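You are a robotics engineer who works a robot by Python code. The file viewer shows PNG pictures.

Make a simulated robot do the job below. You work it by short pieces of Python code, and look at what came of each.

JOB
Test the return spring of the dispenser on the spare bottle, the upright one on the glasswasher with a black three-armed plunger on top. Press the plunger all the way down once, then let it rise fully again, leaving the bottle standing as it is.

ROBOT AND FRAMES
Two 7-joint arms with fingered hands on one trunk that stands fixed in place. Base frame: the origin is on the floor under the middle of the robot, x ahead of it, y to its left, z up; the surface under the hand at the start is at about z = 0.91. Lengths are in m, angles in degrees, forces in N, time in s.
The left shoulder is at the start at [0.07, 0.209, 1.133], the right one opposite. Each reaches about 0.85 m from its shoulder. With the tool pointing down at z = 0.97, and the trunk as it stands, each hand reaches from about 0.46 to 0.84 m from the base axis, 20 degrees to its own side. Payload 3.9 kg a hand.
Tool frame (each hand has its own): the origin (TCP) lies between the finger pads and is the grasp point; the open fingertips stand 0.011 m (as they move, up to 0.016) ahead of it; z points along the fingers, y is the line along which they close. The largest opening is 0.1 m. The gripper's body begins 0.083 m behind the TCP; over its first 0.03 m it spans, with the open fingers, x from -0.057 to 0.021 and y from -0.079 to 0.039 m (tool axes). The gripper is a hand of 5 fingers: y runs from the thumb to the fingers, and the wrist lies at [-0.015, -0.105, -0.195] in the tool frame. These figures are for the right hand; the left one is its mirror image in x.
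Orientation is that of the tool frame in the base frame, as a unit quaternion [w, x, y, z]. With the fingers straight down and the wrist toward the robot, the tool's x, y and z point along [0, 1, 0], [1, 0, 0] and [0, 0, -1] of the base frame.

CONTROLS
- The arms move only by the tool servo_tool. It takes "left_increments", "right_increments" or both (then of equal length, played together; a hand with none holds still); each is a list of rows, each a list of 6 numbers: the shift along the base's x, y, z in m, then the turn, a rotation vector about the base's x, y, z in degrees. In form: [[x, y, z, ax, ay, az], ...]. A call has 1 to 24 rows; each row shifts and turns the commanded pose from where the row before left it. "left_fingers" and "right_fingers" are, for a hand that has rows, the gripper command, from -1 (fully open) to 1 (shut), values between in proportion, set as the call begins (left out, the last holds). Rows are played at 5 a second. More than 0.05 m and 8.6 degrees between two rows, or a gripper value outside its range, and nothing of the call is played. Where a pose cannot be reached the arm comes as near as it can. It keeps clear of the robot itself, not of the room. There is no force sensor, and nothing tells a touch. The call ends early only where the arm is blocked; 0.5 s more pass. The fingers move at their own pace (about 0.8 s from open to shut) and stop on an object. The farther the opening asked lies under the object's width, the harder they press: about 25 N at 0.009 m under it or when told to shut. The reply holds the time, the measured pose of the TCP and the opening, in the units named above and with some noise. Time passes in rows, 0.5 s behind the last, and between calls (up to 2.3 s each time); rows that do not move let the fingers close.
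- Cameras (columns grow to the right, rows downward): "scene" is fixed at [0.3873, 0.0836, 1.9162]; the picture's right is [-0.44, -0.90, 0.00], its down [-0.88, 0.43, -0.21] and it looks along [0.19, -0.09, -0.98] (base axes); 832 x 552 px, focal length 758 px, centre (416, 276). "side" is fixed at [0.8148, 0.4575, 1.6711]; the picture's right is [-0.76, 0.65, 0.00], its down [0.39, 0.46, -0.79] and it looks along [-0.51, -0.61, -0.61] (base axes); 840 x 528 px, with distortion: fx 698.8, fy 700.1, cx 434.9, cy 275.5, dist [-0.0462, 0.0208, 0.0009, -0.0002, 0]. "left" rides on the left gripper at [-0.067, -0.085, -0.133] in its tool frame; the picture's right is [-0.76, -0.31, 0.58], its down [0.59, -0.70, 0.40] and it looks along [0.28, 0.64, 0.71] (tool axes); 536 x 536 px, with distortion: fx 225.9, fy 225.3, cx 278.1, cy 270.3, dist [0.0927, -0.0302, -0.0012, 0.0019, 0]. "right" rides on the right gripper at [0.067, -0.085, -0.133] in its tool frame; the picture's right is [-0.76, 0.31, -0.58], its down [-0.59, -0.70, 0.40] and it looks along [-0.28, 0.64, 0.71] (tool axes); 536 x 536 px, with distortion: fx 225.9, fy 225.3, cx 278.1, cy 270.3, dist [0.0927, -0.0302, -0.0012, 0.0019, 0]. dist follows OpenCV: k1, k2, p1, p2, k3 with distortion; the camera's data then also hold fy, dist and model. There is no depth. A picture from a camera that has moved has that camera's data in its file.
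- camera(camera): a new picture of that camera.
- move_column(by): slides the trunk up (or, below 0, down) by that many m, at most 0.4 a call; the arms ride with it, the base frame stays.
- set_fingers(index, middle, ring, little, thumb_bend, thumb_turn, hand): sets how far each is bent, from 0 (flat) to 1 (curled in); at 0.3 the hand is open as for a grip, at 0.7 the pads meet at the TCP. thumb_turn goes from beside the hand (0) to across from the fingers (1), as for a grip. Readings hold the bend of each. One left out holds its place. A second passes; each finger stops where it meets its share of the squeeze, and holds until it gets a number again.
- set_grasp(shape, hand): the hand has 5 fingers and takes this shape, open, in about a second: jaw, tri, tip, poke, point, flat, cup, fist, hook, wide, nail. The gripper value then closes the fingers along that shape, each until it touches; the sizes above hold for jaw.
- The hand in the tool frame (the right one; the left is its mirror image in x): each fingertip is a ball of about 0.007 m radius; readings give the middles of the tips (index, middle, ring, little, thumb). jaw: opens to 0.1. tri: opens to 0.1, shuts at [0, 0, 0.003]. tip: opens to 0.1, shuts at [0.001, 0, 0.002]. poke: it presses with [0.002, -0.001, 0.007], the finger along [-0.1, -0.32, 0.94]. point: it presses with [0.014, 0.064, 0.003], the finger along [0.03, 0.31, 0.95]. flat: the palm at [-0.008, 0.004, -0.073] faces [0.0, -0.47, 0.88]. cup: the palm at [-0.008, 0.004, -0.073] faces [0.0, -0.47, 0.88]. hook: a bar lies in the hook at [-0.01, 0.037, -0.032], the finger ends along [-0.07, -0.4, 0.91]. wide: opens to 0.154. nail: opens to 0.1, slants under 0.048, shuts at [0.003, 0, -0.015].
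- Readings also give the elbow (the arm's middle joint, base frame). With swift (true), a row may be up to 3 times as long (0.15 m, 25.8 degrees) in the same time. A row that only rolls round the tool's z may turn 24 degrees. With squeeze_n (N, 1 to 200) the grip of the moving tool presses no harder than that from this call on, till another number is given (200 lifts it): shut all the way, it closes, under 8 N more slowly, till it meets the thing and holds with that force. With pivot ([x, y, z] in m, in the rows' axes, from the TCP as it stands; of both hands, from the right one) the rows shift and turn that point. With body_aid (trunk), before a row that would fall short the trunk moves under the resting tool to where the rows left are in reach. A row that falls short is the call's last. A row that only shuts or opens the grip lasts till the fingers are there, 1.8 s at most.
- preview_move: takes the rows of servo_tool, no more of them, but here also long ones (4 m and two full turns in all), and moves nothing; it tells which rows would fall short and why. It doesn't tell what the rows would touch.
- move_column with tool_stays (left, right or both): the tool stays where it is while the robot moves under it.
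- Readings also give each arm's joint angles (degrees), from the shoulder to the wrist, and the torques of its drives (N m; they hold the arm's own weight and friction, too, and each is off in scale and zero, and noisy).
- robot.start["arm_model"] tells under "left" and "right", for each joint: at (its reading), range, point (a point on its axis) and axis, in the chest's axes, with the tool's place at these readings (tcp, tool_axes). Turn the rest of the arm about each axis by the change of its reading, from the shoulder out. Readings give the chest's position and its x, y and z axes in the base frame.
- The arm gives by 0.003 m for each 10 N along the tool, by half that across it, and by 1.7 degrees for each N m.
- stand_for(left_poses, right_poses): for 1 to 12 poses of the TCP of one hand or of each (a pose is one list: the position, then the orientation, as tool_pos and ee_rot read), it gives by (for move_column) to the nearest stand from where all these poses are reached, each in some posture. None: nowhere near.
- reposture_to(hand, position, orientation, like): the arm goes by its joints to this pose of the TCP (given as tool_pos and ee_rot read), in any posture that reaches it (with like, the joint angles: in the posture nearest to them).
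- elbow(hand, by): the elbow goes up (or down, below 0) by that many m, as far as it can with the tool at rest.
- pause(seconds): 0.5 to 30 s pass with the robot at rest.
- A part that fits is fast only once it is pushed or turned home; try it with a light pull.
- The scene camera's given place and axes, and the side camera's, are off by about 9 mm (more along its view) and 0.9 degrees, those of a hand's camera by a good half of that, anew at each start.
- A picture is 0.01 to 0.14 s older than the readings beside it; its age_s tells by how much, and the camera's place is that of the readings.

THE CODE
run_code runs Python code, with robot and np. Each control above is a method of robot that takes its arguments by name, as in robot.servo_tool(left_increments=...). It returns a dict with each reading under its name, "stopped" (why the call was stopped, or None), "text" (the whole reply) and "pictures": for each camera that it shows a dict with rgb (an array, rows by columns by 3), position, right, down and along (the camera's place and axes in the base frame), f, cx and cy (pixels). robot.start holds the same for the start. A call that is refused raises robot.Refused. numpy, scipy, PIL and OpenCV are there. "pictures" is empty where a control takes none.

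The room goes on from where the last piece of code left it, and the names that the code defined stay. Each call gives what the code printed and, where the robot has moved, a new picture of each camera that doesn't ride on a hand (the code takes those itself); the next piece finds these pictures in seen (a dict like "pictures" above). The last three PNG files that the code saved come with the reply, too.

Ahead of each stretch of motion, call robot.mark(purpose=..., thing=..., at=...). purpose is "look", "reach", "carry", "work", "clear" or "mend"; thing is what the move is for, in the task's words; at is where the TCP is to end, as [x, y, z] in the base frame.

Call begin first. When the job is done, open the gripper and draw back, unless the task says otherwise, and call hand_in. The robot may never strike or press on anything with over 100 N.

Request:
begin()

```text
The code runs in /workdir/runs/start0.
time: 0.0
left_tool_pos: [0.4589, 0.235, 1.2776]
left_ee_rot: [0.0, 0.666, 0.746, 0.0]
left_opening: 0.0998
left_shape: jaw
left_bend: [0.3, 0.3, 0.3, 0.3, 0.3, 0.98]
left_fingertips: [[-0.0059, 0.0552, -0.0003], [0.0117, 0.0572, 0.0036], [0.0282, 0.0584, -0.0005], [0.0426, 0.0541, -0.0209], [-0.0002, -0.0583, 0.0031]]
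left_joint angles: [165.2, 55.7, 59.2, 101.6, 71.7, 110.5, -170.6]
left_joint torques: [10.78, -6.81, 3.93, -4.33, -0.47, -0.39, -0.05]
left_elbow: [0.1301, 0.4341, 1.3064]
right_tool_pos: [0.4886, -0.1405, 1.3617]
right_ee_rot: [0.001, 0.665, 0.747, 0.0]
right_opening: 0.0994
right_shape: jaw
right_bend: [0.3, 0.3, 0.3, 0.3, 0.3, 0.98]
right_fingertips: [[0.006, 0.0556, -0.0001], [-0.0115, 0.0568, 0.0042], [-0.0279, 0.057, 0.0], [-0.0433, 0.053, -0.0213], [0.0005, -0.0573, 0.0024]]
right_joint angles: [164.3, 31.5, 57.1, 75.8, -21.3, -103.8, 61.6]
right_joint torques: [10.98, -2.83, 4.41, -5.56, -0.32, 0.28, 0.13]
right_elbow: [0.155, -0.3372, 1.3799]
trunk travel left (down, up): [-0.775, 0.065]
chest position: [0.0002, 0.0006, 1.1343]
chest axes: [[1.0, 0.0, 0.0], [0.0, 1.0, 0.0], [0.0, 0.0, 1.0]]
at 0 s; pictures: scene, side
```

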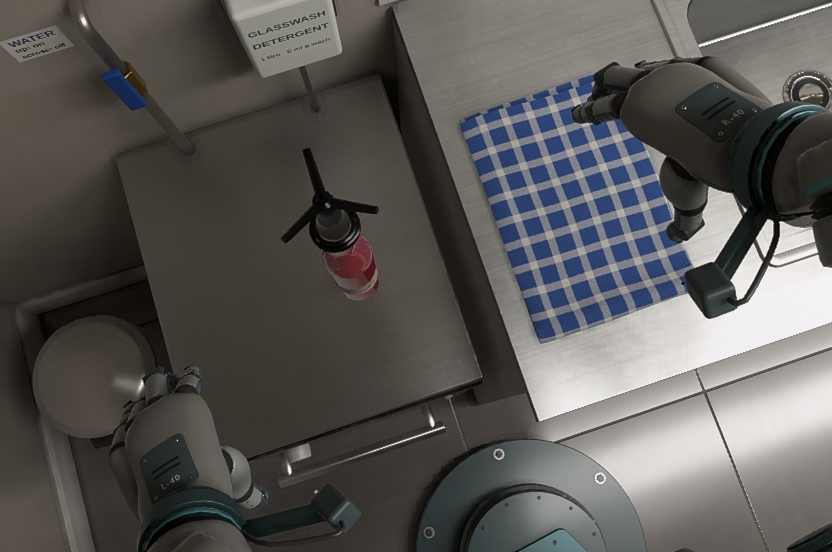

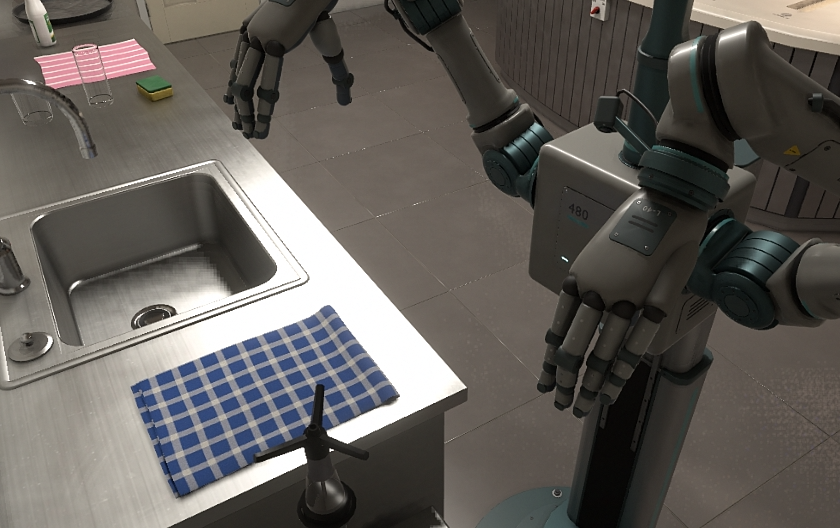

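```python
from PIL import Image
import json
S=robot.start
print(S.keys())
for k,p in S['pictures'].items():
    print(k,{a:b for a,b in p.items() if a!='rgb'})
def crop(p,box,s,name):
    im=Image.fromarray(p['rgb']).crop(box); im=im.resize((im.width*s,im.height*s),Image.BICUBIC); im.save(name)
crop(S['pictures']['scene'],(250,130,410,320),5,'a.png')
crop(S['pictures']['side'],(230,368,400,528),5,'b.png')
r=robot.camera(camera='left'); L0=r['pictures']['left']
print({a:b for a,b in L0.items() if a!='rgb'})
Image.fromarray(L0['rgb']).resize((1072,1072),Image.BICUBIC).save('c.png')
print(S['arm_model'])
```

```text
dict_keys(['stopped', 'text', 'time', 'left_tool_pos', 'left_ee_rot', 'left_opening', 'left_shape', 'left_bend', 'left_fingertips', 'left_joint angles', 'left_joint torques', 'left_elbow', 'right_tool_pos', 'right_ee_rot', 'right_opening', 'right_shape', 'right_bend', 'right_fingertips', 'right_joint angles', 'right_joint torques', 'right_elbow', 'trunk travel left (down, up)', 'chest position', 'chest axes', 'pictures', 'arm_model'])
scene {'position': array([0.3873, 0.0836, 1.9162]), 'right': array([-0.4417, -0.8972,  0.    ]), 'down': array([-0.8772,  0.4319, -0.2096]), 'along': array([ 0.1881, -0.0926, -0.9778]), 'f': 758.3, 'cx': 416.0, 'cy': 276.0, 'age_s': 0.028}
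right {'position': array([ 0.3965, -0.0846,  1.4962]), 'right': array([ 0.3913, -0.7162,  0.5779]), 'down': array([-0.6307, -0.666 , -0.3984]), 'along': array([ 0.6702, -0.2085, -0.7123]), 'f': 225.9, 'cx': 278.1, 'cy': 270.3, 'fy': 225.3, 'dist': array([ 0.0927, -0.0302, -0.0012,  0.0019,  0.    ]), 'model': 'radial', 'age_s': 0.041}
left {'position': array([0.3832, 0.1586, 1.4097]), 'right': array([-0.2183, -0.7865, -0.5777]), 'down': array([-0.7656,  0.5051, -0.3985]), 'along': array([ 0.6052,  0.3553, -0.7123]), 'f': 225.9, 'cx': 278.1, 'cy': 270.3, 'fy': 225.3, 'dist': array([ 0.0927, -0.0302, -0.0012,  0.0019,  0.    ]), 'model': 'radial', 'age_s': 0.044}
side {'position': array([0.8148, 0.4575, 1.6711]), 'right': array([-0.7625,  0.647 ,  0.    ]), 'down': array([ 0.3933,  0.4636, -0.794 ]), 'along': array([-0.5137, -0.6054, -0.6079]), 'f': 698.8, 'cx': 434.9, 'cy': 275.5, 'fy': 700.1, 'dist': array([-0.0462,  0.0208,  0.0009, -0.0002,  0.    ]), 'model': 'radial', 'age_s': 0.037}
{'position': array([0.3832, 0.1586, 1.4097]), 'right': array([-0.2183, -0.7865, -0.5777]), 'down': array([-0.7656,  0.5051, -0.3985]), 'along': array([ 0.6052,  0.3553, -0.7123]), 'f': 225.9, 'cx': 278.1, 'cy': 270.3, 'fy': 225.3, 'dist': array([ 0.0927, -0.0302, -0.0012,  0.0019,  0.    ]), 'model': 'radial', 'age_s': 0.044}
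{'left': {'at': [165.18, 55.74, 59.21, 101.62, 71.7, 110.49, -170.63], 'range': [[-66.0, 170.0], [-23.0, 147.0], [-147.0, 147.0], [2.0, 144.0], [-164.0, 164.0], [-164.0, 164.0], [-172.0, 172.0]], 'point': [[0.07, 0.1395, 0.0], [0.07, 0.2087, 0.0], [0.0824, 0.2802, 0.0471], [0.1315, 0.4325, 0.1733], [0.208, 0.3846, 0.2393], [0.3532, 0.238, 0.3388], [0.386, 0.2417, 0.2949]], 'axis': [[0.0, -1.0, 0.0], [-0.9668, 0.0, 0.2557], [-0.144, -0.8265, -0.5443], [0.7224, 0.2882, -0.6286], [-0.6335, 0.6402, -0.4345], [-0.2853, 0.8273, 0.4839], [-0.5979, -0.0688, 0.7987]], 'slides': [False, False, False, False, False, False, False], 'tcp': [0.4594, 0.2351, 0.1439], 'tool_axes': [[-0.1148, 0.9934, -0.0004], [0.9934, 0.1148, 0.0], [0.0, -0.0004, -1.0]]}, 'right': {'at': [164.31, 31.53, 57.1, 75.84, -21.3, -103.82, 61.63], 'range': [[-66.0, 170.0], [-23.0, 147.0], [-147.0, 147.0], [2.0, 144.0], [-164.0, 164.0], [-164.0, 164.0], [-172.0, 172.0]], 'point': [[0.07, -0.1395, 0.0], [0.07, -0.2087, 0.0], [0.0899, -0.254, 0.0709], [0.1554, -0.3382, 0.2446], [0.2305, -0.2974, 0.3167], [0.386, -0.1678, 0.424], [0.4189, -0.164, 0.38]], 'axis': [[0.0, -1.0, 0.0], [0.9627, 0.0, -0.2704], [0.2305, -0.523, 0.8206], [-0.7315, 0.463, 0.5005], [0.6786, 0.566, 0.4682], [0.9505, -0.305, 0.0594], [0.5982, 0.0688, -0.7984]], 'slides': [False, False, False, False, False, False, False], 'tcp': [0.4889, -0.1409, 0.229], 'tool_axes': [[-0.1141, 0.9935, 0.0002], [0.9935, 0.1141, 0.0004], [0.0004, 0.0002, -1.0]]}}
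at 0 s; pictures: a.png, b.png, c.png
```

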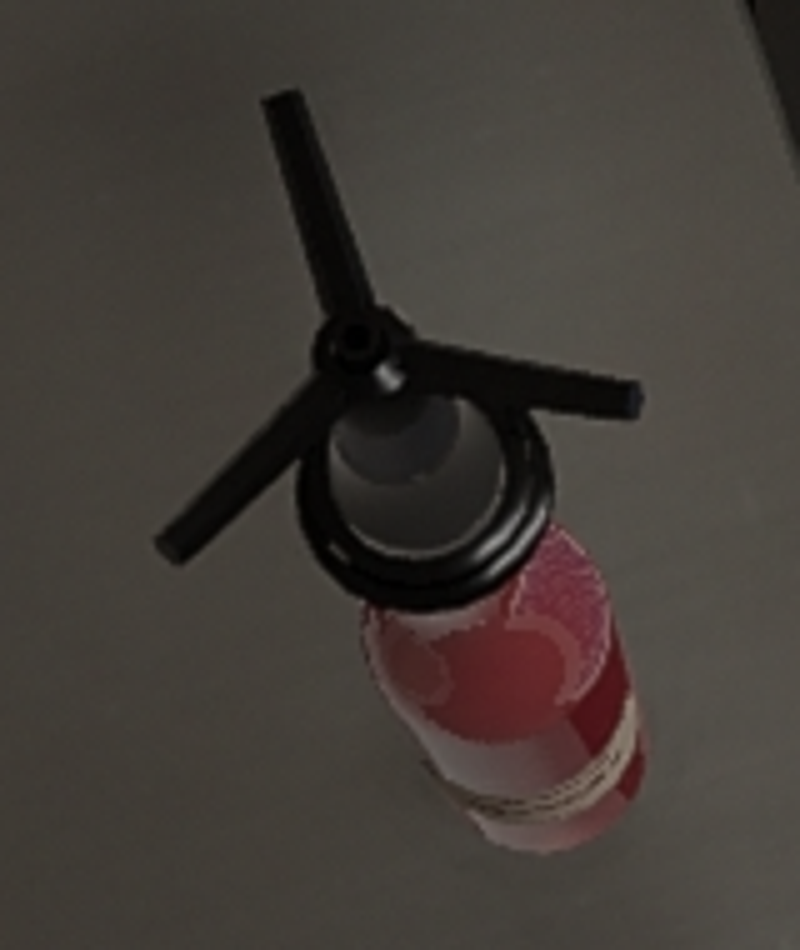

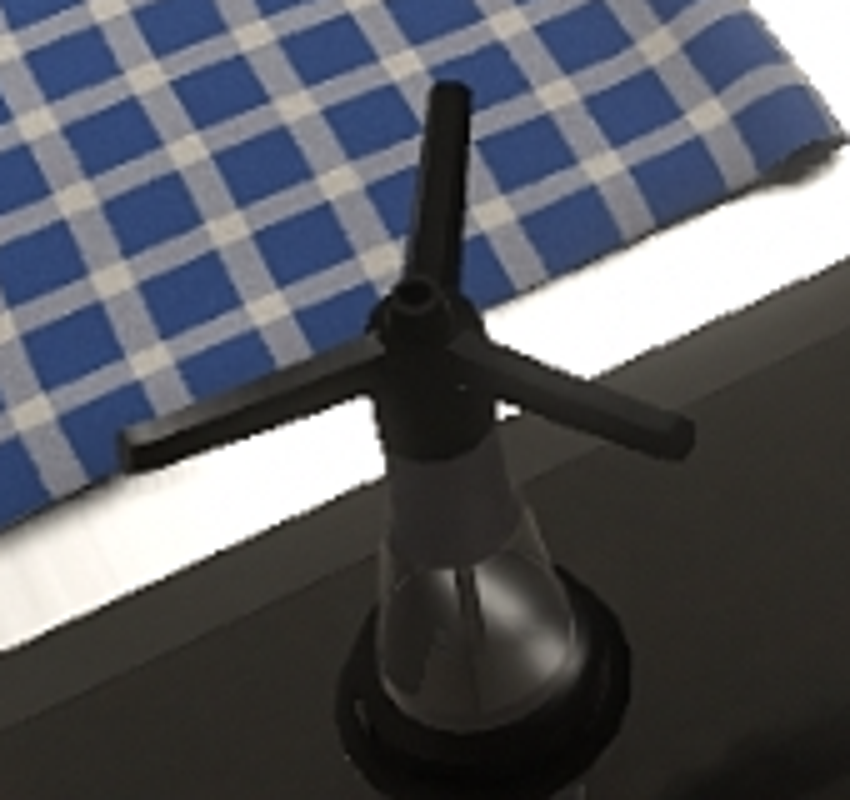

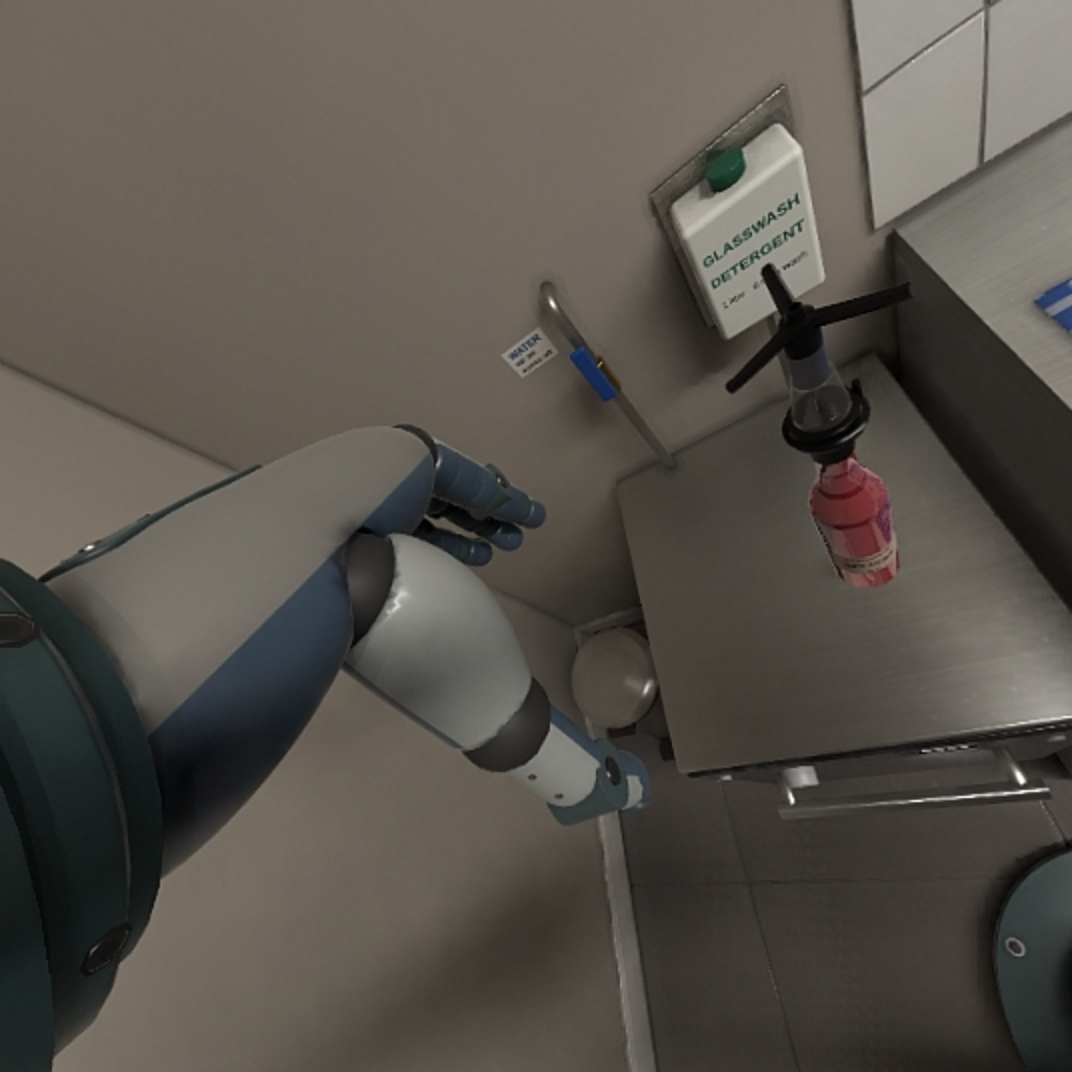

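```python
crop(L0,(350,120,470,305),6,'a.png')
r=robot.camera(camera='right'); R0=r['pictures']['right']
Image.fromarray(R0['rgb']).resize((1072,1072),Image.BICUBIC).save('b.png')
import cv2
def K(p): return np.array([[p['f'],0,p['cx']],[0,p.get('fy',p['f']),p['cy']],[0,0,1.]])
def ray(p,uv):
    d=p.get('dist',np.zeros(5))
    n=cv2.undistortPoints(np.array([[uv]],float),K(p),np.array(d,float))[0,0]
    v=p['right']*n[0]+p['down']*n[1]+p['along']
    return np.array(p['position']),v/np.linalg.norm(v)
def proj(p,X):
    X=np.array(X,float)-p['position']
    c=np.array([X@p['right'],X@p['down'],X@p['along']])
    return cv2.projectPoints(c[None],np.zeros(3),np.zeros(3),K(p),np.array(p.get('dist',np.zeros(5)),float))[0][0,0]
def tri(obs):
    A=np.zeros((3,3));b=np.zeros(3)
    for p,uv in obs:
        o,v=ray(p,uv);M=np.eye(3)-np.outer(v,v);A+=M;b+=M@o
    X=np.linalg.solve(A,b)
    return X,[np.round(proj(p,X)-uv,1) for p,uv in obs]
SC=S['pictures']['scene'];SD=S['pictures']['side']
def a(u,v): return (250+u/5-.5,130+v/5-.5)
def b(u,v): return (230+u/5-.5,368+v/5-.5)
def c(u,v): return (u/2-.5,v/2-.5)
print('tip',tri([(SC,a(355,338)),(SD,b(411,295))]))
print('tip',tri([(SC,a(355,338)),(SD,b(411,295)),(L0,c(796,311))]))
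print('armA',tri([(SC,a(281,97)),(SD,b(127,445)),(L0,c(768,269))]))
print('armB',tri([(SC,a(635,398)),(SD,b(450,90)),(L0,c(908,291))]))
print('armC',tri([(SC,a(168,548)),(SD,b(685,435)),(L0,c(730,387))]))
```

```text
tip (array([0.63702016, 0.06915358, 1.18932132]), [array([-1.7,  6. ]), array([-7. , -1.5])])
tip (array([0.63605357, 0.06992927, 1.18165609]), [array([-1.1,  9.5]), array([-4.6,  4.1]), array([ 2.3, -7. ])])
armA (array([0.69091652, 0.06171528, 1.17692732]), [array([-0.7,  9.9]), array([-6.1,  3.8]), array([ 1.6, -6.2])])
armB (array([0.60184408, 0.02696942, 1.17659892]), [array([-3.9, 10. ]), array([-5.4,  3.9]), array([ 6.7, -9.1])])
armC (array([0.61472388, 0.12272445, 1.1788671 ]), [array([-2.3,  8.9]), array([-5.4,  2.2]), array([ 1.8, -4.6])])
at 0 s; pictures: a.png, b.png
```

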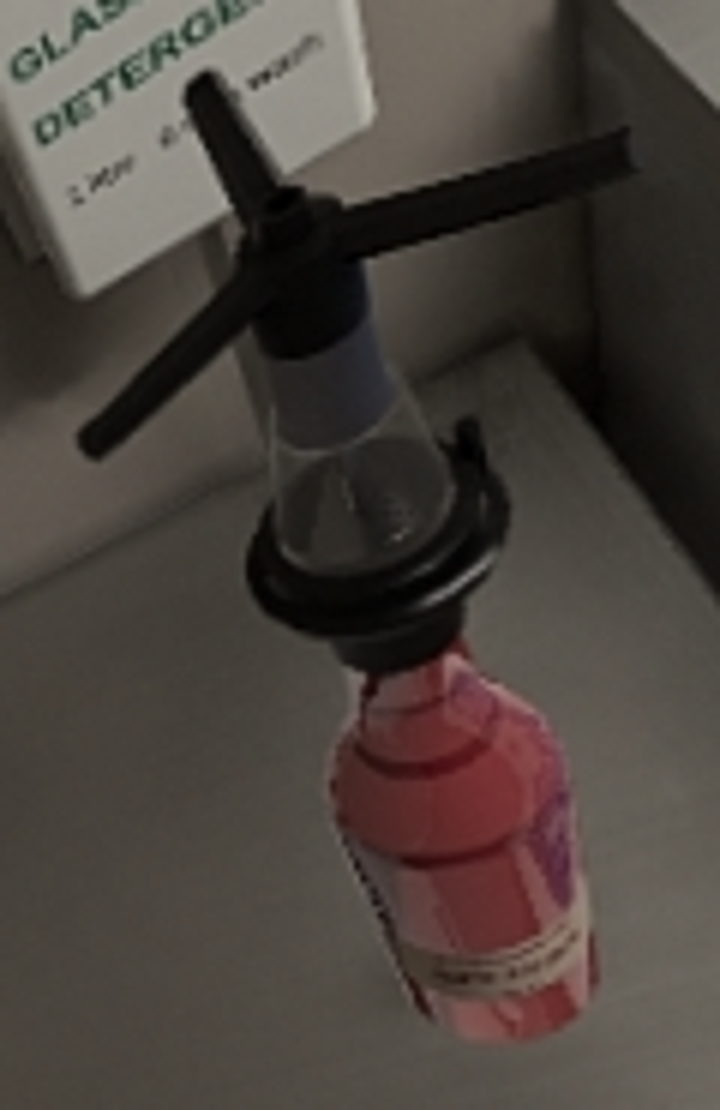

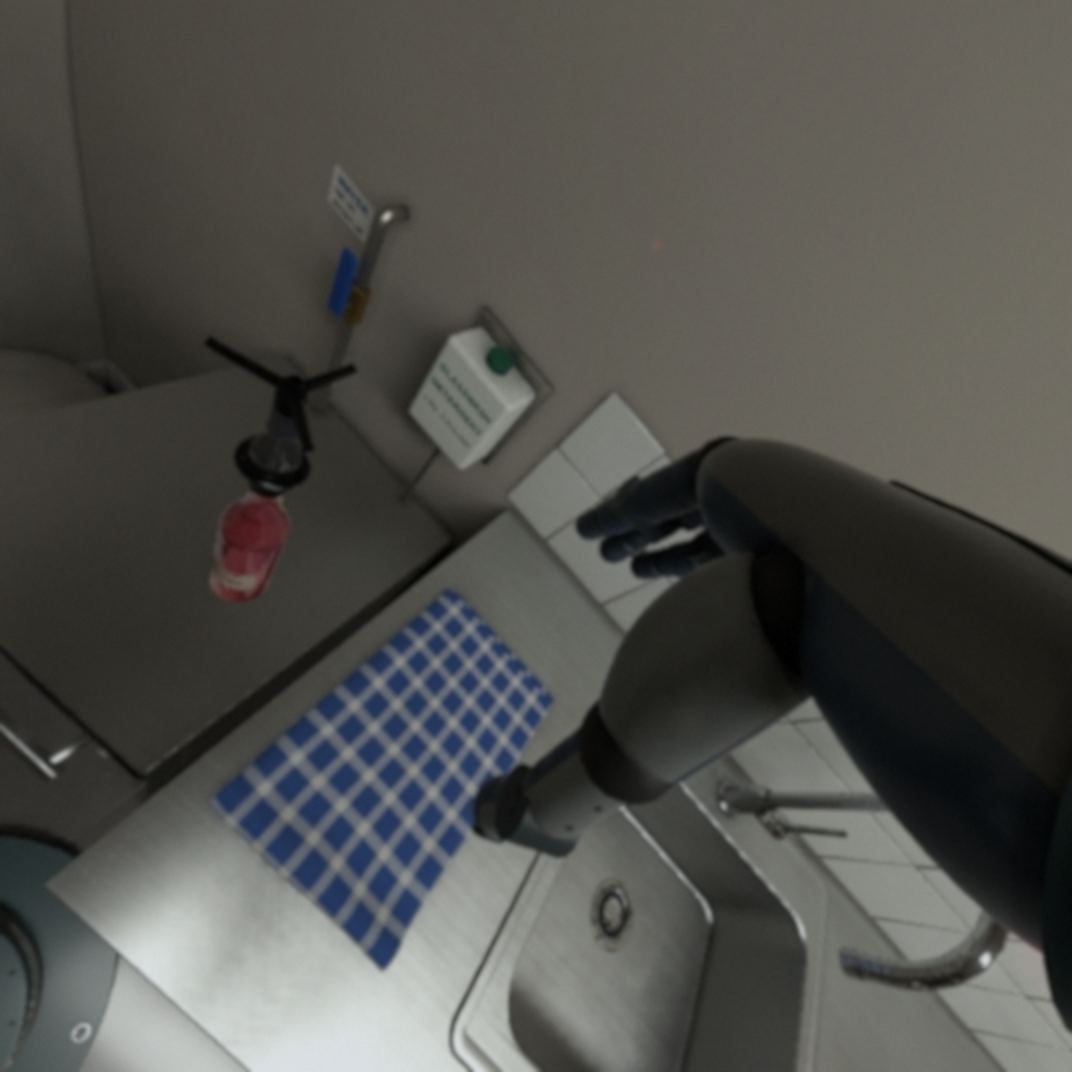

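```python
from scipy.spatial.transform import Rotation as Rot
from PIL import ImageDraw
def Rq(q): return Rot.from_quat([q[1],q[2],q[3],q[0]]).as_matrix()
def tips(r,h): return np.array(r[h+'_tool_pos'])+np.array(r[h+'_fingertips'])@Rq(r[h+'_ee_rot']).T
def view(p,box,s,pts=(),gam=0.6,grid=10):
    x=(255*(p['rgb']/255.)**gam).astype(np.uint8)
    im=Image.fromarray(x).crop(box); im=im.resize((im.width*s,im.height*s),Image.BICUBIC)
    d=ImageDraw.Draw(im)
    for X in pts:
        u,v=proj(p,X); u=(u+.5-box[0])*s; v=(v+.5-box[1])*s
        d.line([u-4,v,u+4,v],fill=(255,0,0)); d.line([u,v-4,u,v+4],fill=(255,0,0))
    if grid:
        for u in range((box[0]//grid+1)*grid,box[2],grid):
            U=(u+.5-box[0])*s; d.line([U,0,U,6],fill=(255,255,0))
            if u%(2*grid)==0: d.text((U-8,7),str(u),fill=(255,255,0))
        for v in range((box[1]//grid+1)*grid,box[3],grid):
            V=(v+.5-box[1])*s; d.line([0,V,6,V],fill=(255,255,0))
            if v%(2*grid)==0: d.text((7,V-5),str(v),fill=(255,255,0))
    return im
def side_by_side(ims,name):
    W=sum(i.width for i in ims);H=max(i.height for i in ims)
    o=Image.new('RGB',(W,H));x=0
    for i in ims: o.paste(i,(x,0));x+=i.width
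    o.save(name)
TL=tips(S,'left');TR=tips(S,'right');T=np.vstack([TL,TR])
side_by_side([view(SC,(110,350,290,530),4,T),view(SC,(560,50,740,260),4,T)],'a.png')
side_by_side([view(SD,(210,30,370,150),5,T),view(SD,(520,320,660,440),5,T)],'b.png')
side_by_side([view(L0,(200,210,340,430),4,T),view(R0,(220,220,360,440),4,T)],'c.png')
for n,p in (('SC',SC),('SD',SD),('L',L0),('R',R0)): print(n,[tuple(np.round(proj(p,X),1)) for X in T])
```

```text
SC [(np.float64(186.0), np.float64(381.1)), (np.float64(167.8), np.float64(390.8)), (np.float64(148.1), np.float64(400.1)), (np.float64(126.1), np.float64(413.2)), (np.float64(249.0), np.float64(503.4)), (np.float64(571.4), np.float64(132.4)), (np.float64(587.6), np.float64(122.0)), (np.float64(605.6), np.float64(109.0)), (np.float64(632.1), np.float64(91.0)), (np.float64(662.9), np.float64(247.5))]
SD [(np.float64(547.6), np.float64(396.1)), (np.float64(564.7), np.float64(413.1)), (np.float64(583.1), np.float64(422.0)), (np.float64(607.5), np.float64(410.0)), (np.float64(631.3), np.float64(329.5)), (np.float64(259.8), np.float64(139.9)), (np.float64(249.0), np.float64(138.8)), (np.float64(238.8), np.float64(130.1)), (np.float64(229.9), np.float64(104.8)), (np.float64(343.5), np.float64(105.7))]
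L [(np.float64(263.6), np.float64(260.0)), (np.float64(251.6), np.float64(271.7)), (np.float64(235.7), np.float64(279.4)), (np.float64(208.2), np.float64(283.9)), (np.float64(312.5), np.float64(402.7)), (np.float64(-843570.0), np.float64(957537.8)), (np.float64(-1357939.2), np.float64(1494866.1)), (np.float64(-8189507.1), np.float64(9031842.4)), (np.float64(1844218772077.0), np.float64(-2140358894589.8)), (np.float64(101215.5), np.float64(-66336.3))]
R [(np.float64(-28.1), np.float64(69.6)), (np.float64(6.9), np.float64(91.5)), (np.float64(100.0), np.float64(148.2)), (np.float64(549.5), np.float64(456.8)), (np.float64(3971.0), np.float64(1555.2)), (np.float64(290.2), np.float64(259.2)), (np.float64(301.7), np.float64(271.5)), (np.float64(317.3), np.float64(279.8)), (np.float64(346.1), np.float64(284.3)), (np.float64(242.0), np.float64(397.3))]
at 0 s; pictures: a.png, b.png, c.png
```

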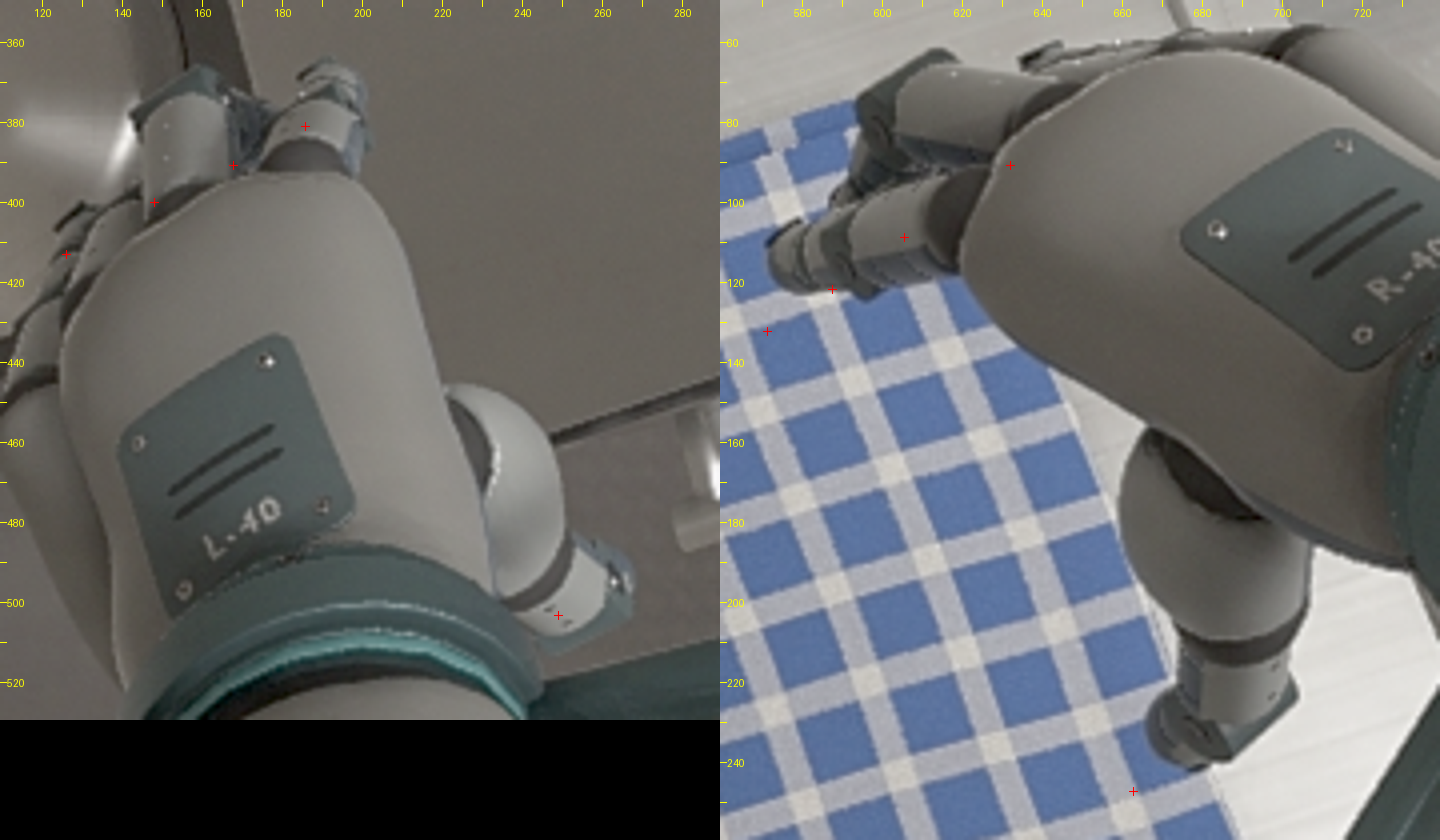

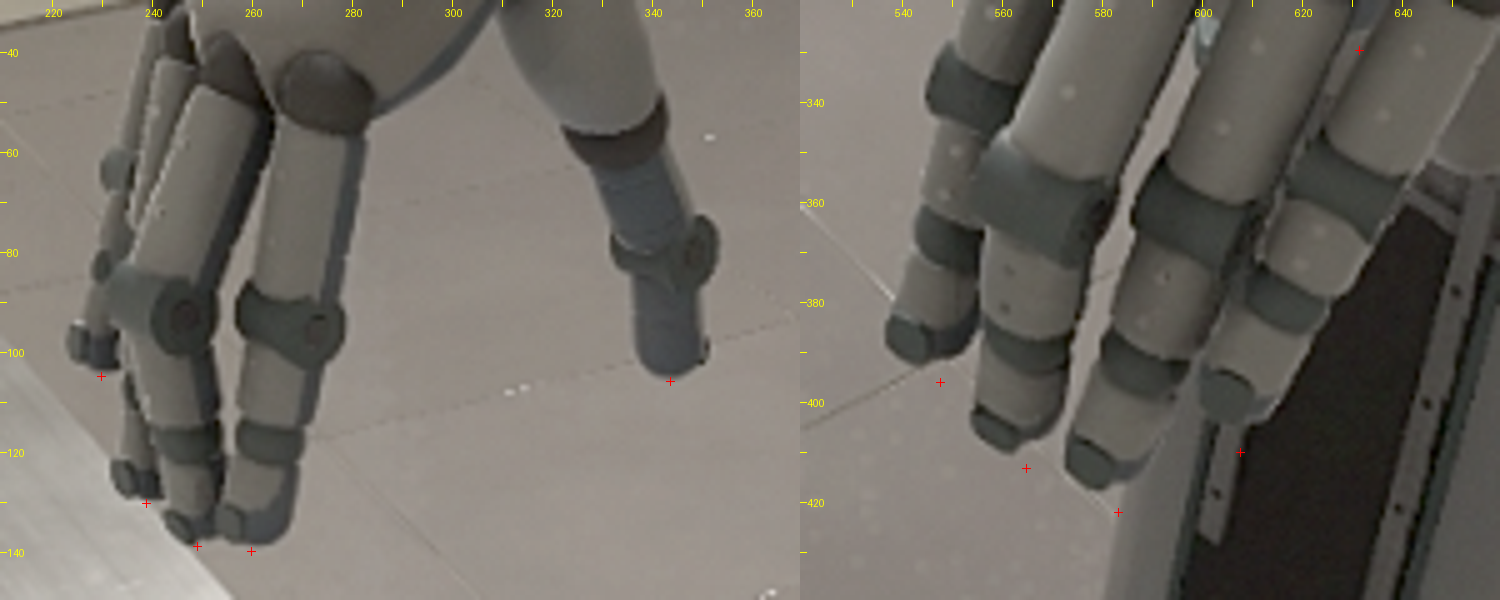

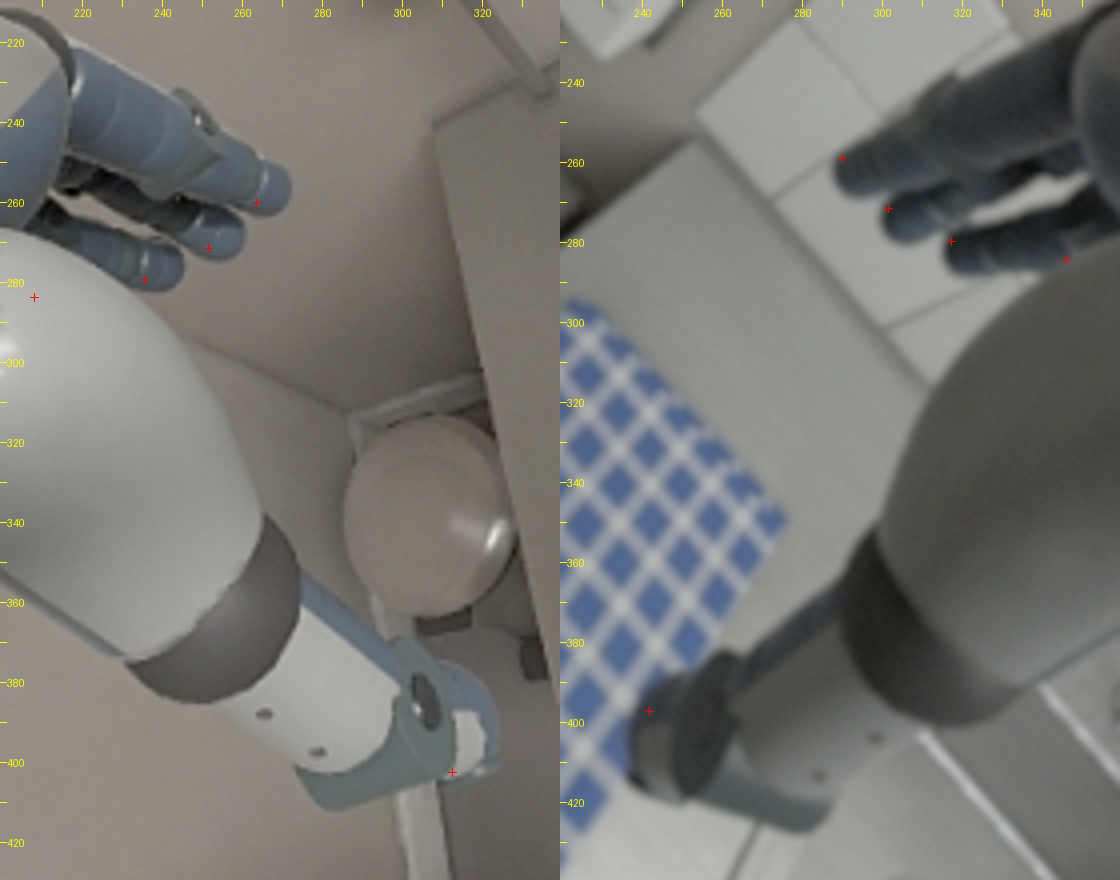

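```python
side_by_side([view(SC,(270,135,390,310),6),view(R0,(90,155,190,310),7)],'a.png')
side_by_side([view(L0,(350,120,470,305),6),view(SD,(245,375,380,528),6)],'b.png')
side_by_side([view(SC,(370,0,720,430),2,grid=20),view(R0,(10,230,300,500),3,grid=20)],'c.png')
```

```text
at 0 s; pictures: a.png, b.png, c.png
```

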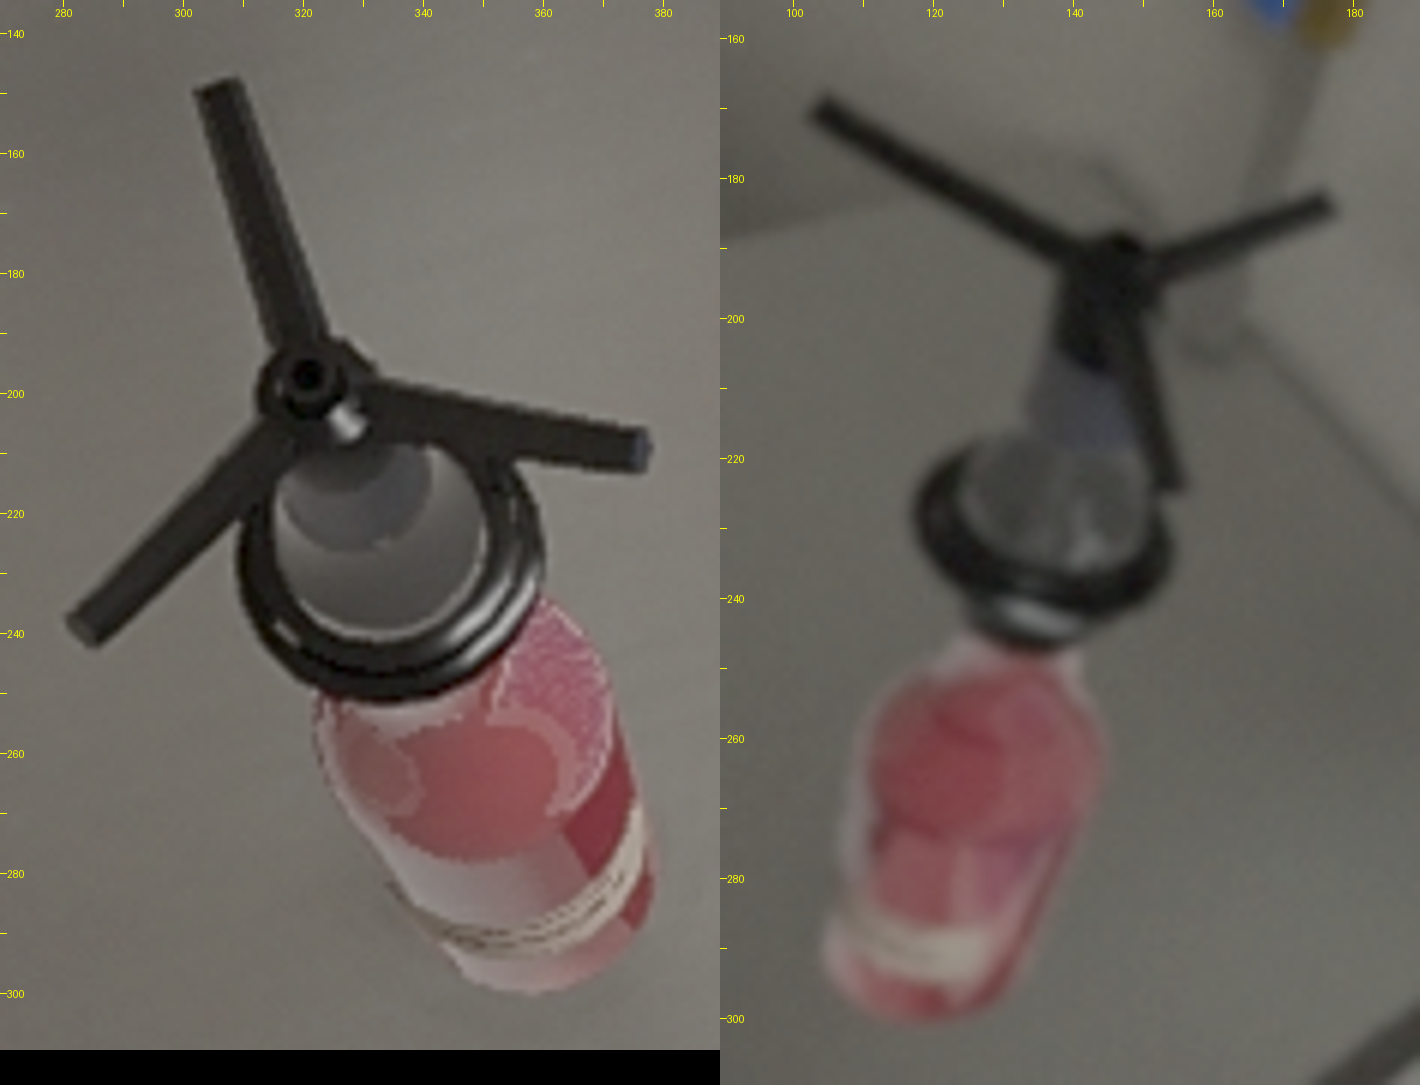

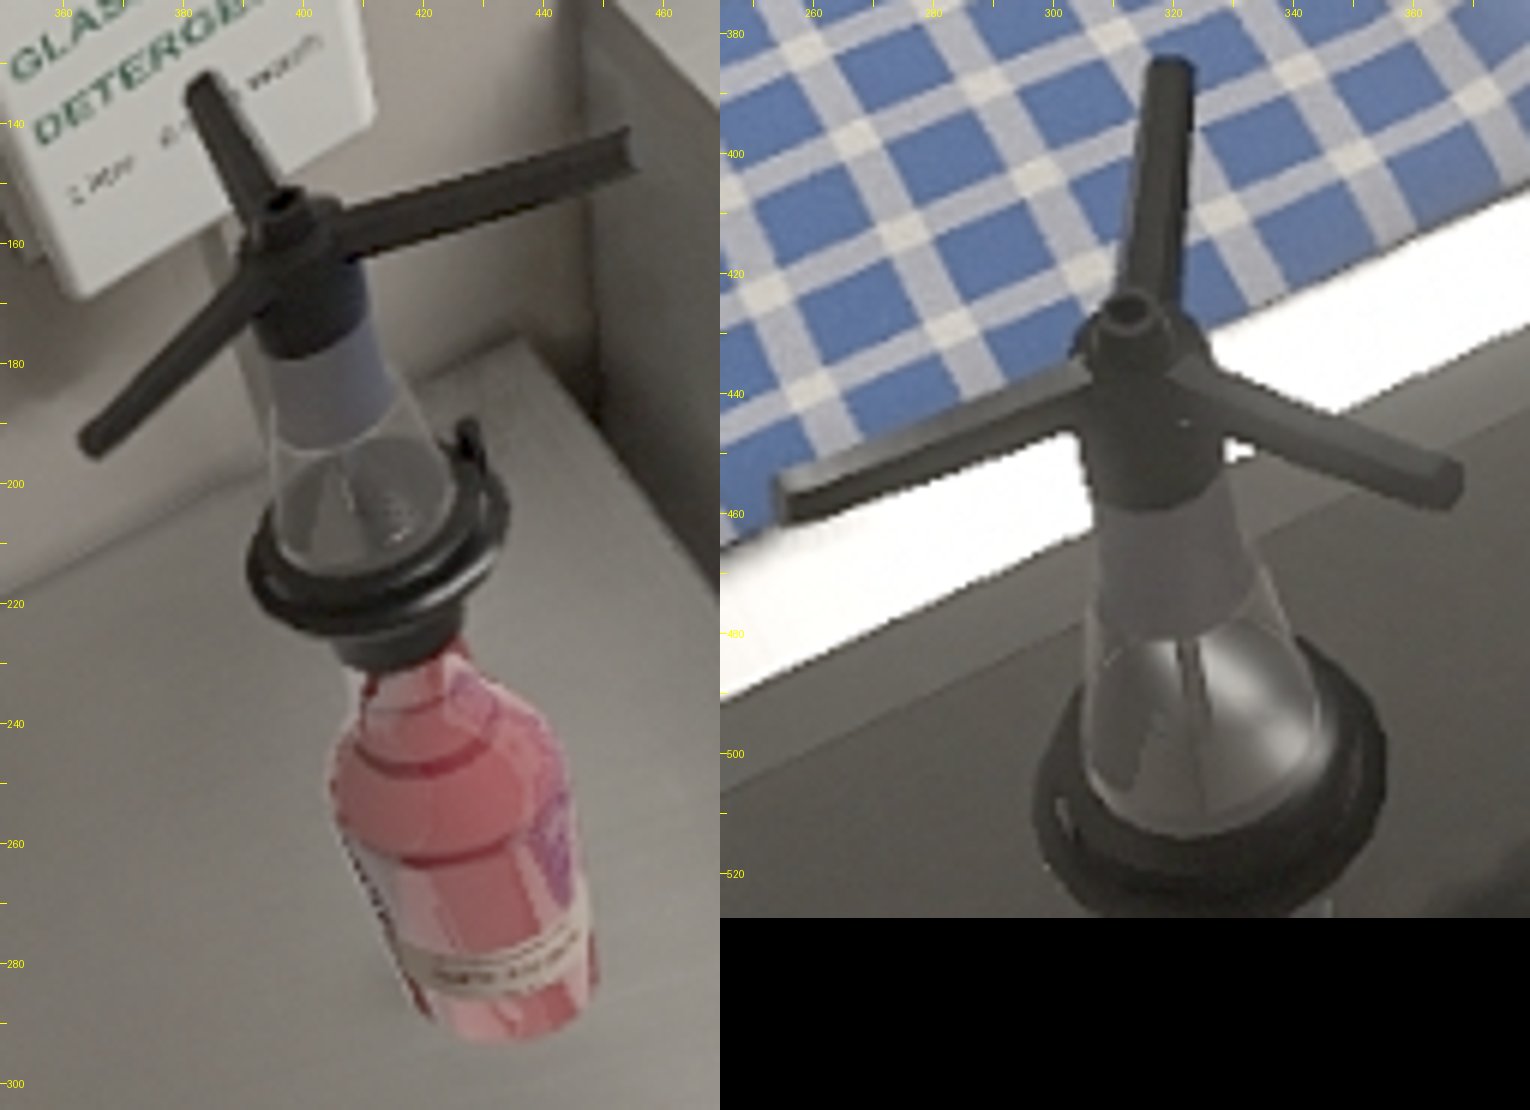

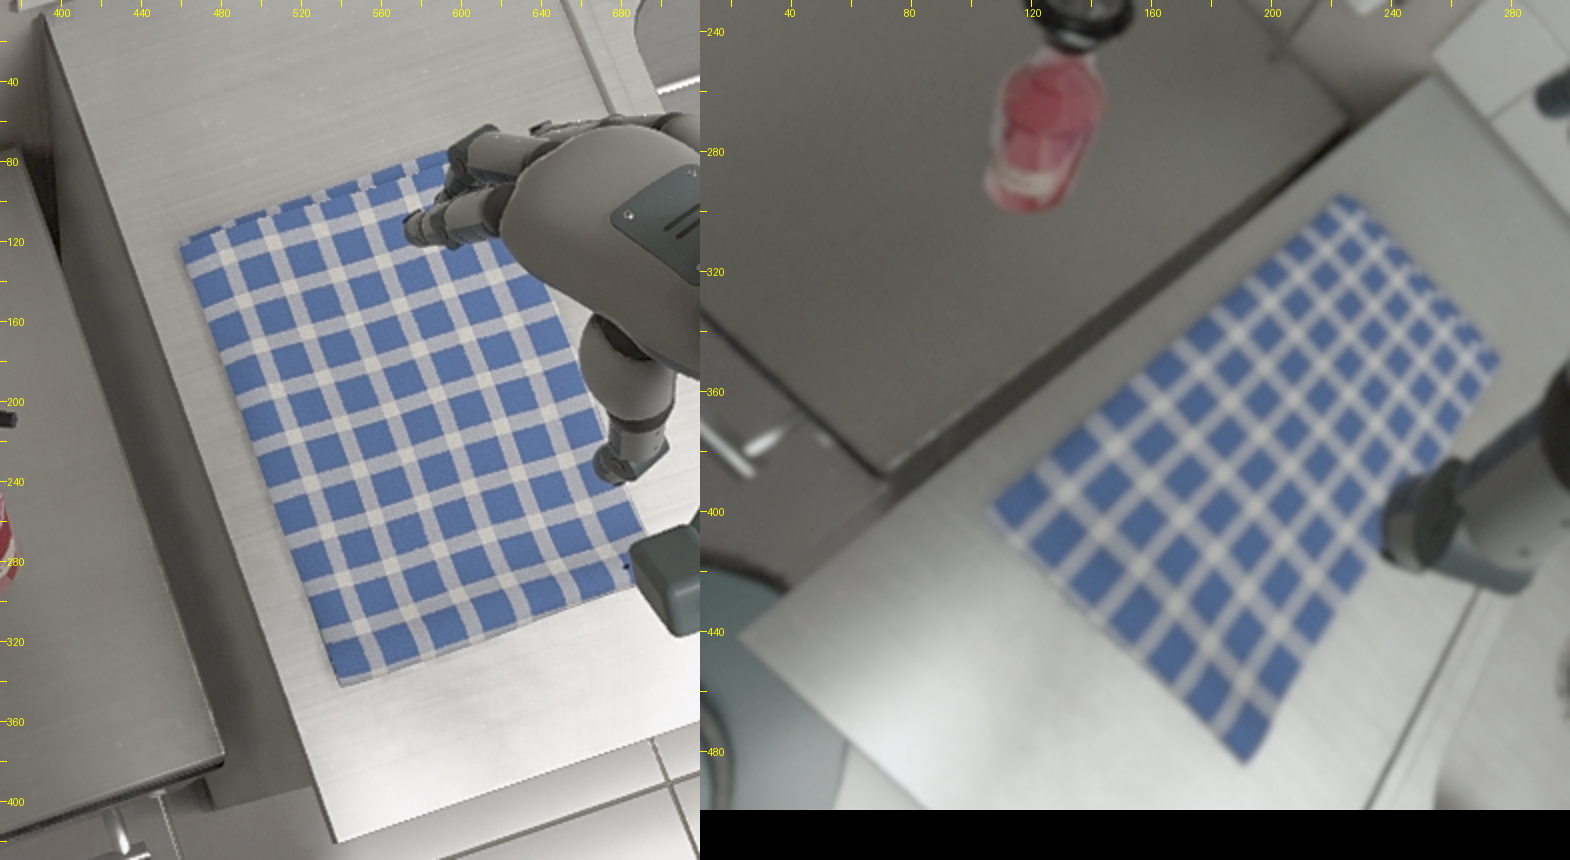

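```python
from scipy.optimize import least_squares
def px(x0,y0,s,u,v,off=0): return (x0+(u-off)/s-.5,y0+v/s-.5)
sc=lambda u,v:px(270,135,6,u,v); rr=lambda u,v:px(90,155,7,u,v,720)
ll=lambda u,v:px(350,120,6,u,v); sd=lambda u,v:px(245,375,6,u,v,720)
sc2=lambda u,v:px(370,0,2,u,v); rr2=lambda u,v:px(10,230,3,u,v,700)
PIC={'SC':(SC,'scene'),'SD':(SD,'side'),'L0':(L0,'left'),'R0':(R0,'right')}
F={
 'tip':{'SC':sc(308,376),'SD':sd(1128,311),'L0':ll(283,200),'R0':rr(1123,244)},
 'A':{'SC':sc(217,87),'SD':sd(783,500),'L0':ll(201,84),'R0':rr(1331,204)},
 'B':{'SC':sc(643,450),'SD':sd(1170,70),'L0':ll(630,151),'R0':rr(1172,487)},
 'C':{'SC':sc(84,630),'SD':sd(1449,482),'L0':ll(91,445),'R0':rr(817,107)},
 'towel1':{'SC':sc2(340,686),'R0':rr2(985,512),'SD':(398.5,397.5)},
 'towel2':{'SC':sc2(180,240),'R0':rr2(1345,192),'SD':(179,496),'L0':c(1034,299)},
 'towel3':{'R0':rr2(1246,767),'SD':(330,305)},
 'towel4':{'R0':rr2(1502,358),'SD':(132,384)},
 'counter':{'SC':sc2(336,843),'R0':rr2(737,636),'SD':(467,389)},
 'counterb':{'SC':(391,7),'R0':rr2(1430,75),'L0':c(893,230)},
 'gwb':{'SC':(379,73),'R0':rr2(1352,119),'L0':ll(520,338)},
 'gwl':{'SC':(116,156),'L0':c(616,484)},
 'drain':{'SD':(153,318),'R0':c(611,912),'SC':(808,91)},
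}
FS={k:1.0 for k in F}
for k in ('towel1','towel2','towel3','towel4','counterb','gwb','gwl'): FS[k]=1.5
FS['drain']=4
KN=[('SD',TR[0],(261,131.5),1.5),('SD',TR[1],(249,131.5),1.5),('SD',TR[2],(237.5,123.5),1.5),('SD',TR[3],(228.5,97.5),1.5),('SD',TR[4],(343,98),1.5),
 ('SD',TL[0],(545,384),2),('SD',TL[1],(562.5,401),2),('SD',TL[2],(581,409.5),2),('SD',TL[3],(606,397.5),2),
 ('SC',TR[4],(674,234),2),('SC',TR[0],(580,116),3),
 ('L0',TL[0],(266.5,256.5),1),('L0',TL[1],(254.5,268.3),1),('L0',TL[2],(239.5,276),1),('L0',TL[4],(313,391),3),
 ('R0',TR[0],(294.5,262.3),1),('R0',TR[1],(305.5,273.5),1),('R0',TR[2],(321.5,282.3),1),('R0',TR[4],(248,402),3)]
CAMS=['scene','side','left','right']
def fix(p,d):
    M=np.array([p['right'],p['down'],p['along']]).T
    q=dict(p); q['position']=p['position']+M@d[:3]
    M2=M@Rot.from_rotvec(d[3:]).as_matrix()
    q['right'],q['down'],q['along']=M2.T
    return q
def solve(verbose=True):
    names=list(F)
    X0=np.array([tri([(PIC[c_][0],uv) for c_,uv in F[n].items()])[0] for n in names])
    def res(x,show=False):
        D={n:x[6*i:6*i+6] for i,n in enumerate(CAMS)}
        P={k:fix(p,D[n]) for k,(p,n) in PIC.items()}
        X=x[24:].reshape(-1,3); out=[]
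        for n,Xi in zip(names,X):
            e=[(c_,proj(P[c_],Xi)-uv) for c_,uv in F[n].items()]
            for _,ee in e: out+=list(ee/FS.get(n,1))
            if show: print(n,np.round(Xi,4),[(c_,np.round(ee,1).tolist()) for c_,ee in e])
        for c_,Xi,uv,s in KN:
            ee=proj(P[c_],Xi)-uv; out+=list(ee/s)
            if show: print('  kn',c_,np.round(ee,1),end=';')
        for n in CAMS:
            k=1 if n in('scene','side') else .55
            out+=list(D[n][:3]/(np.array([.006,.006,.01])*k))+list(D[n][3:]/(np.radians(.7)*k))
        return np.array(out)
    s=least_squares(res,np.r_[np.zeros(24),X0.ravel()],loss='soft_l1',x_scale=.01)
    if verbose: res(s.x,True)
    D={n:s.x[6*i:6*i+6] for i,n in enumerate(CAMS)}
    cov=np.linalg.inv(s.jac.T@s.jac)
    print('\nsd tip',np.sqrt(np.diag(cov))[24:27])
    for n in CAMS: print(n,np.round(D[n][:3]*1000,1),np.round(np.degrees(D[n][3:]),2))
    return D,dict(zip(names,s.x[24:].reshape(-1,3)))
D,XX=solve()
print((XX['A']+XX['B']+XX['C'])/3)
```

```text
tip [0.6356 0.0737 1.1763] [('SC', [0.2, -0.1]), ('SD', [0.2, -0.1]), ('L0', [-0.2, 0.4]), ('R0', [0.5, -0.1])]
A [0.6913 0.0652 1.1694] [('SC', [0.2, -0.4]), ('SD', [0.0, -0.1]), ('L0', [-0.0, 0.3]), ('R0', [-0.2, -0.2])]
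B [0.6007 0.0297 1.1681] [('SC', [-0.4, 0.4]), ('SD', [-0.2, 0.4]), ('L0', [0.7, -0.4]), ('R0', [-0.1, -0.2])]
C [0.615  0.1264 1.1693] [('SC', [-0.1, 0.2]), ('SD', [-0.3, 0.1]), ('L0', [0.5, -0.1]), ('R0', [-0.2, -0.3])]
towel1 [ 0.4137 -0.0999  0.9071] [('SC', [-0.3, -0.5]), ('R0', [-0.1, 0.5]), ('SD', [0.1, -0.0])]
towel2 [ 0.7325 -0.1467  0.9153] [('SC', [-0.1, 1.5]), ('R0', [-0.0, 0.3]), ('SD', [-1.2, -0.4]), ('L0', [-0.4, -0.0])]
towel3 [ 0.3809 -0.3244  0.9201] [('R0', [0.4, -0.0]), ('SD', [0.4, 0.1])]
towel4 [ 0.7031 -0.3688  0.9191] [('R0', [-0.2, 0.0]), ('SD', [-0.1, -0.0])]
counter [ 0.3246 -0.0493  0.9034] [('SC', [-0.1, -0.0]), ('R0', [0.2, 0.1]), ('SD', [0.2, -0.0])]
counterb [ 0.9307 -0.1408  0.9114] [('SC', [0.8, 0.3]), ('R0', [1.5, -0.8]), ('L0', [-0.8, 0.4])]
gwb [ 0.9352 -0.1101  0.7227] [('SC', [-0.2, -0.3]), ('R0', [-0.9, -0.1]), ('L0', [0.5, 0.0])]
gwl [0.9964 0.338  0.7319] [('SC', [0.0, -0.0]), ('L0', [-0.1, 0.1])]
drain [ 0.5755 -0.7128  0.7441] [('SD', [-1.2, -0.2]), ('R0', [1.1, -0.6]), ('SC', [0.0, 1.7])]
  kn SD [-1.5  1. ];  kn SD [-0.1  0. ];  kn SD [ 1.1 -0.6];  kn SD [1.  0.3];  kn SD [-0.5 -0.3];  kn SD [1.2 0. ];  kn SD [ 0.6 -0.3];  kn SD [ 0.3 -0.2];  kn SD [-0.8 -0.3];  kn SC [ 0.4 -1.5];  kn SC [-0.2 -0.5];  kn L0 [-0.4  0.4];  kn L0 [0. 0.];  kn L0 [-0.4 -0.2];  kn L0 [ 0.5 -1.2];  kn R0 [-0.2 -0.2];  kn R0 [0.1 0.8];  kn R0 [-0.3  0.2];  kn R0 [ 0.2 -1.9];
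sd tip [0.00125233 0.00123423 0.00161567]
scene [-0.9 -6.9  9.6] [-1.54 -0.42  0.76]
side [ 2.1  0.7 -5.6] [-0.73 -0.15  0.43]
left [-1.5  1.7 -7.8] [-0.42 -0.09  0.1 ]
right [-3.  -0.5 -1.1] [ 0.57 -0.21  0.04]
[0.63567373 0.0737843  1.1689409 ]
at 0 s; pictures: none, as the robot has not moved
```

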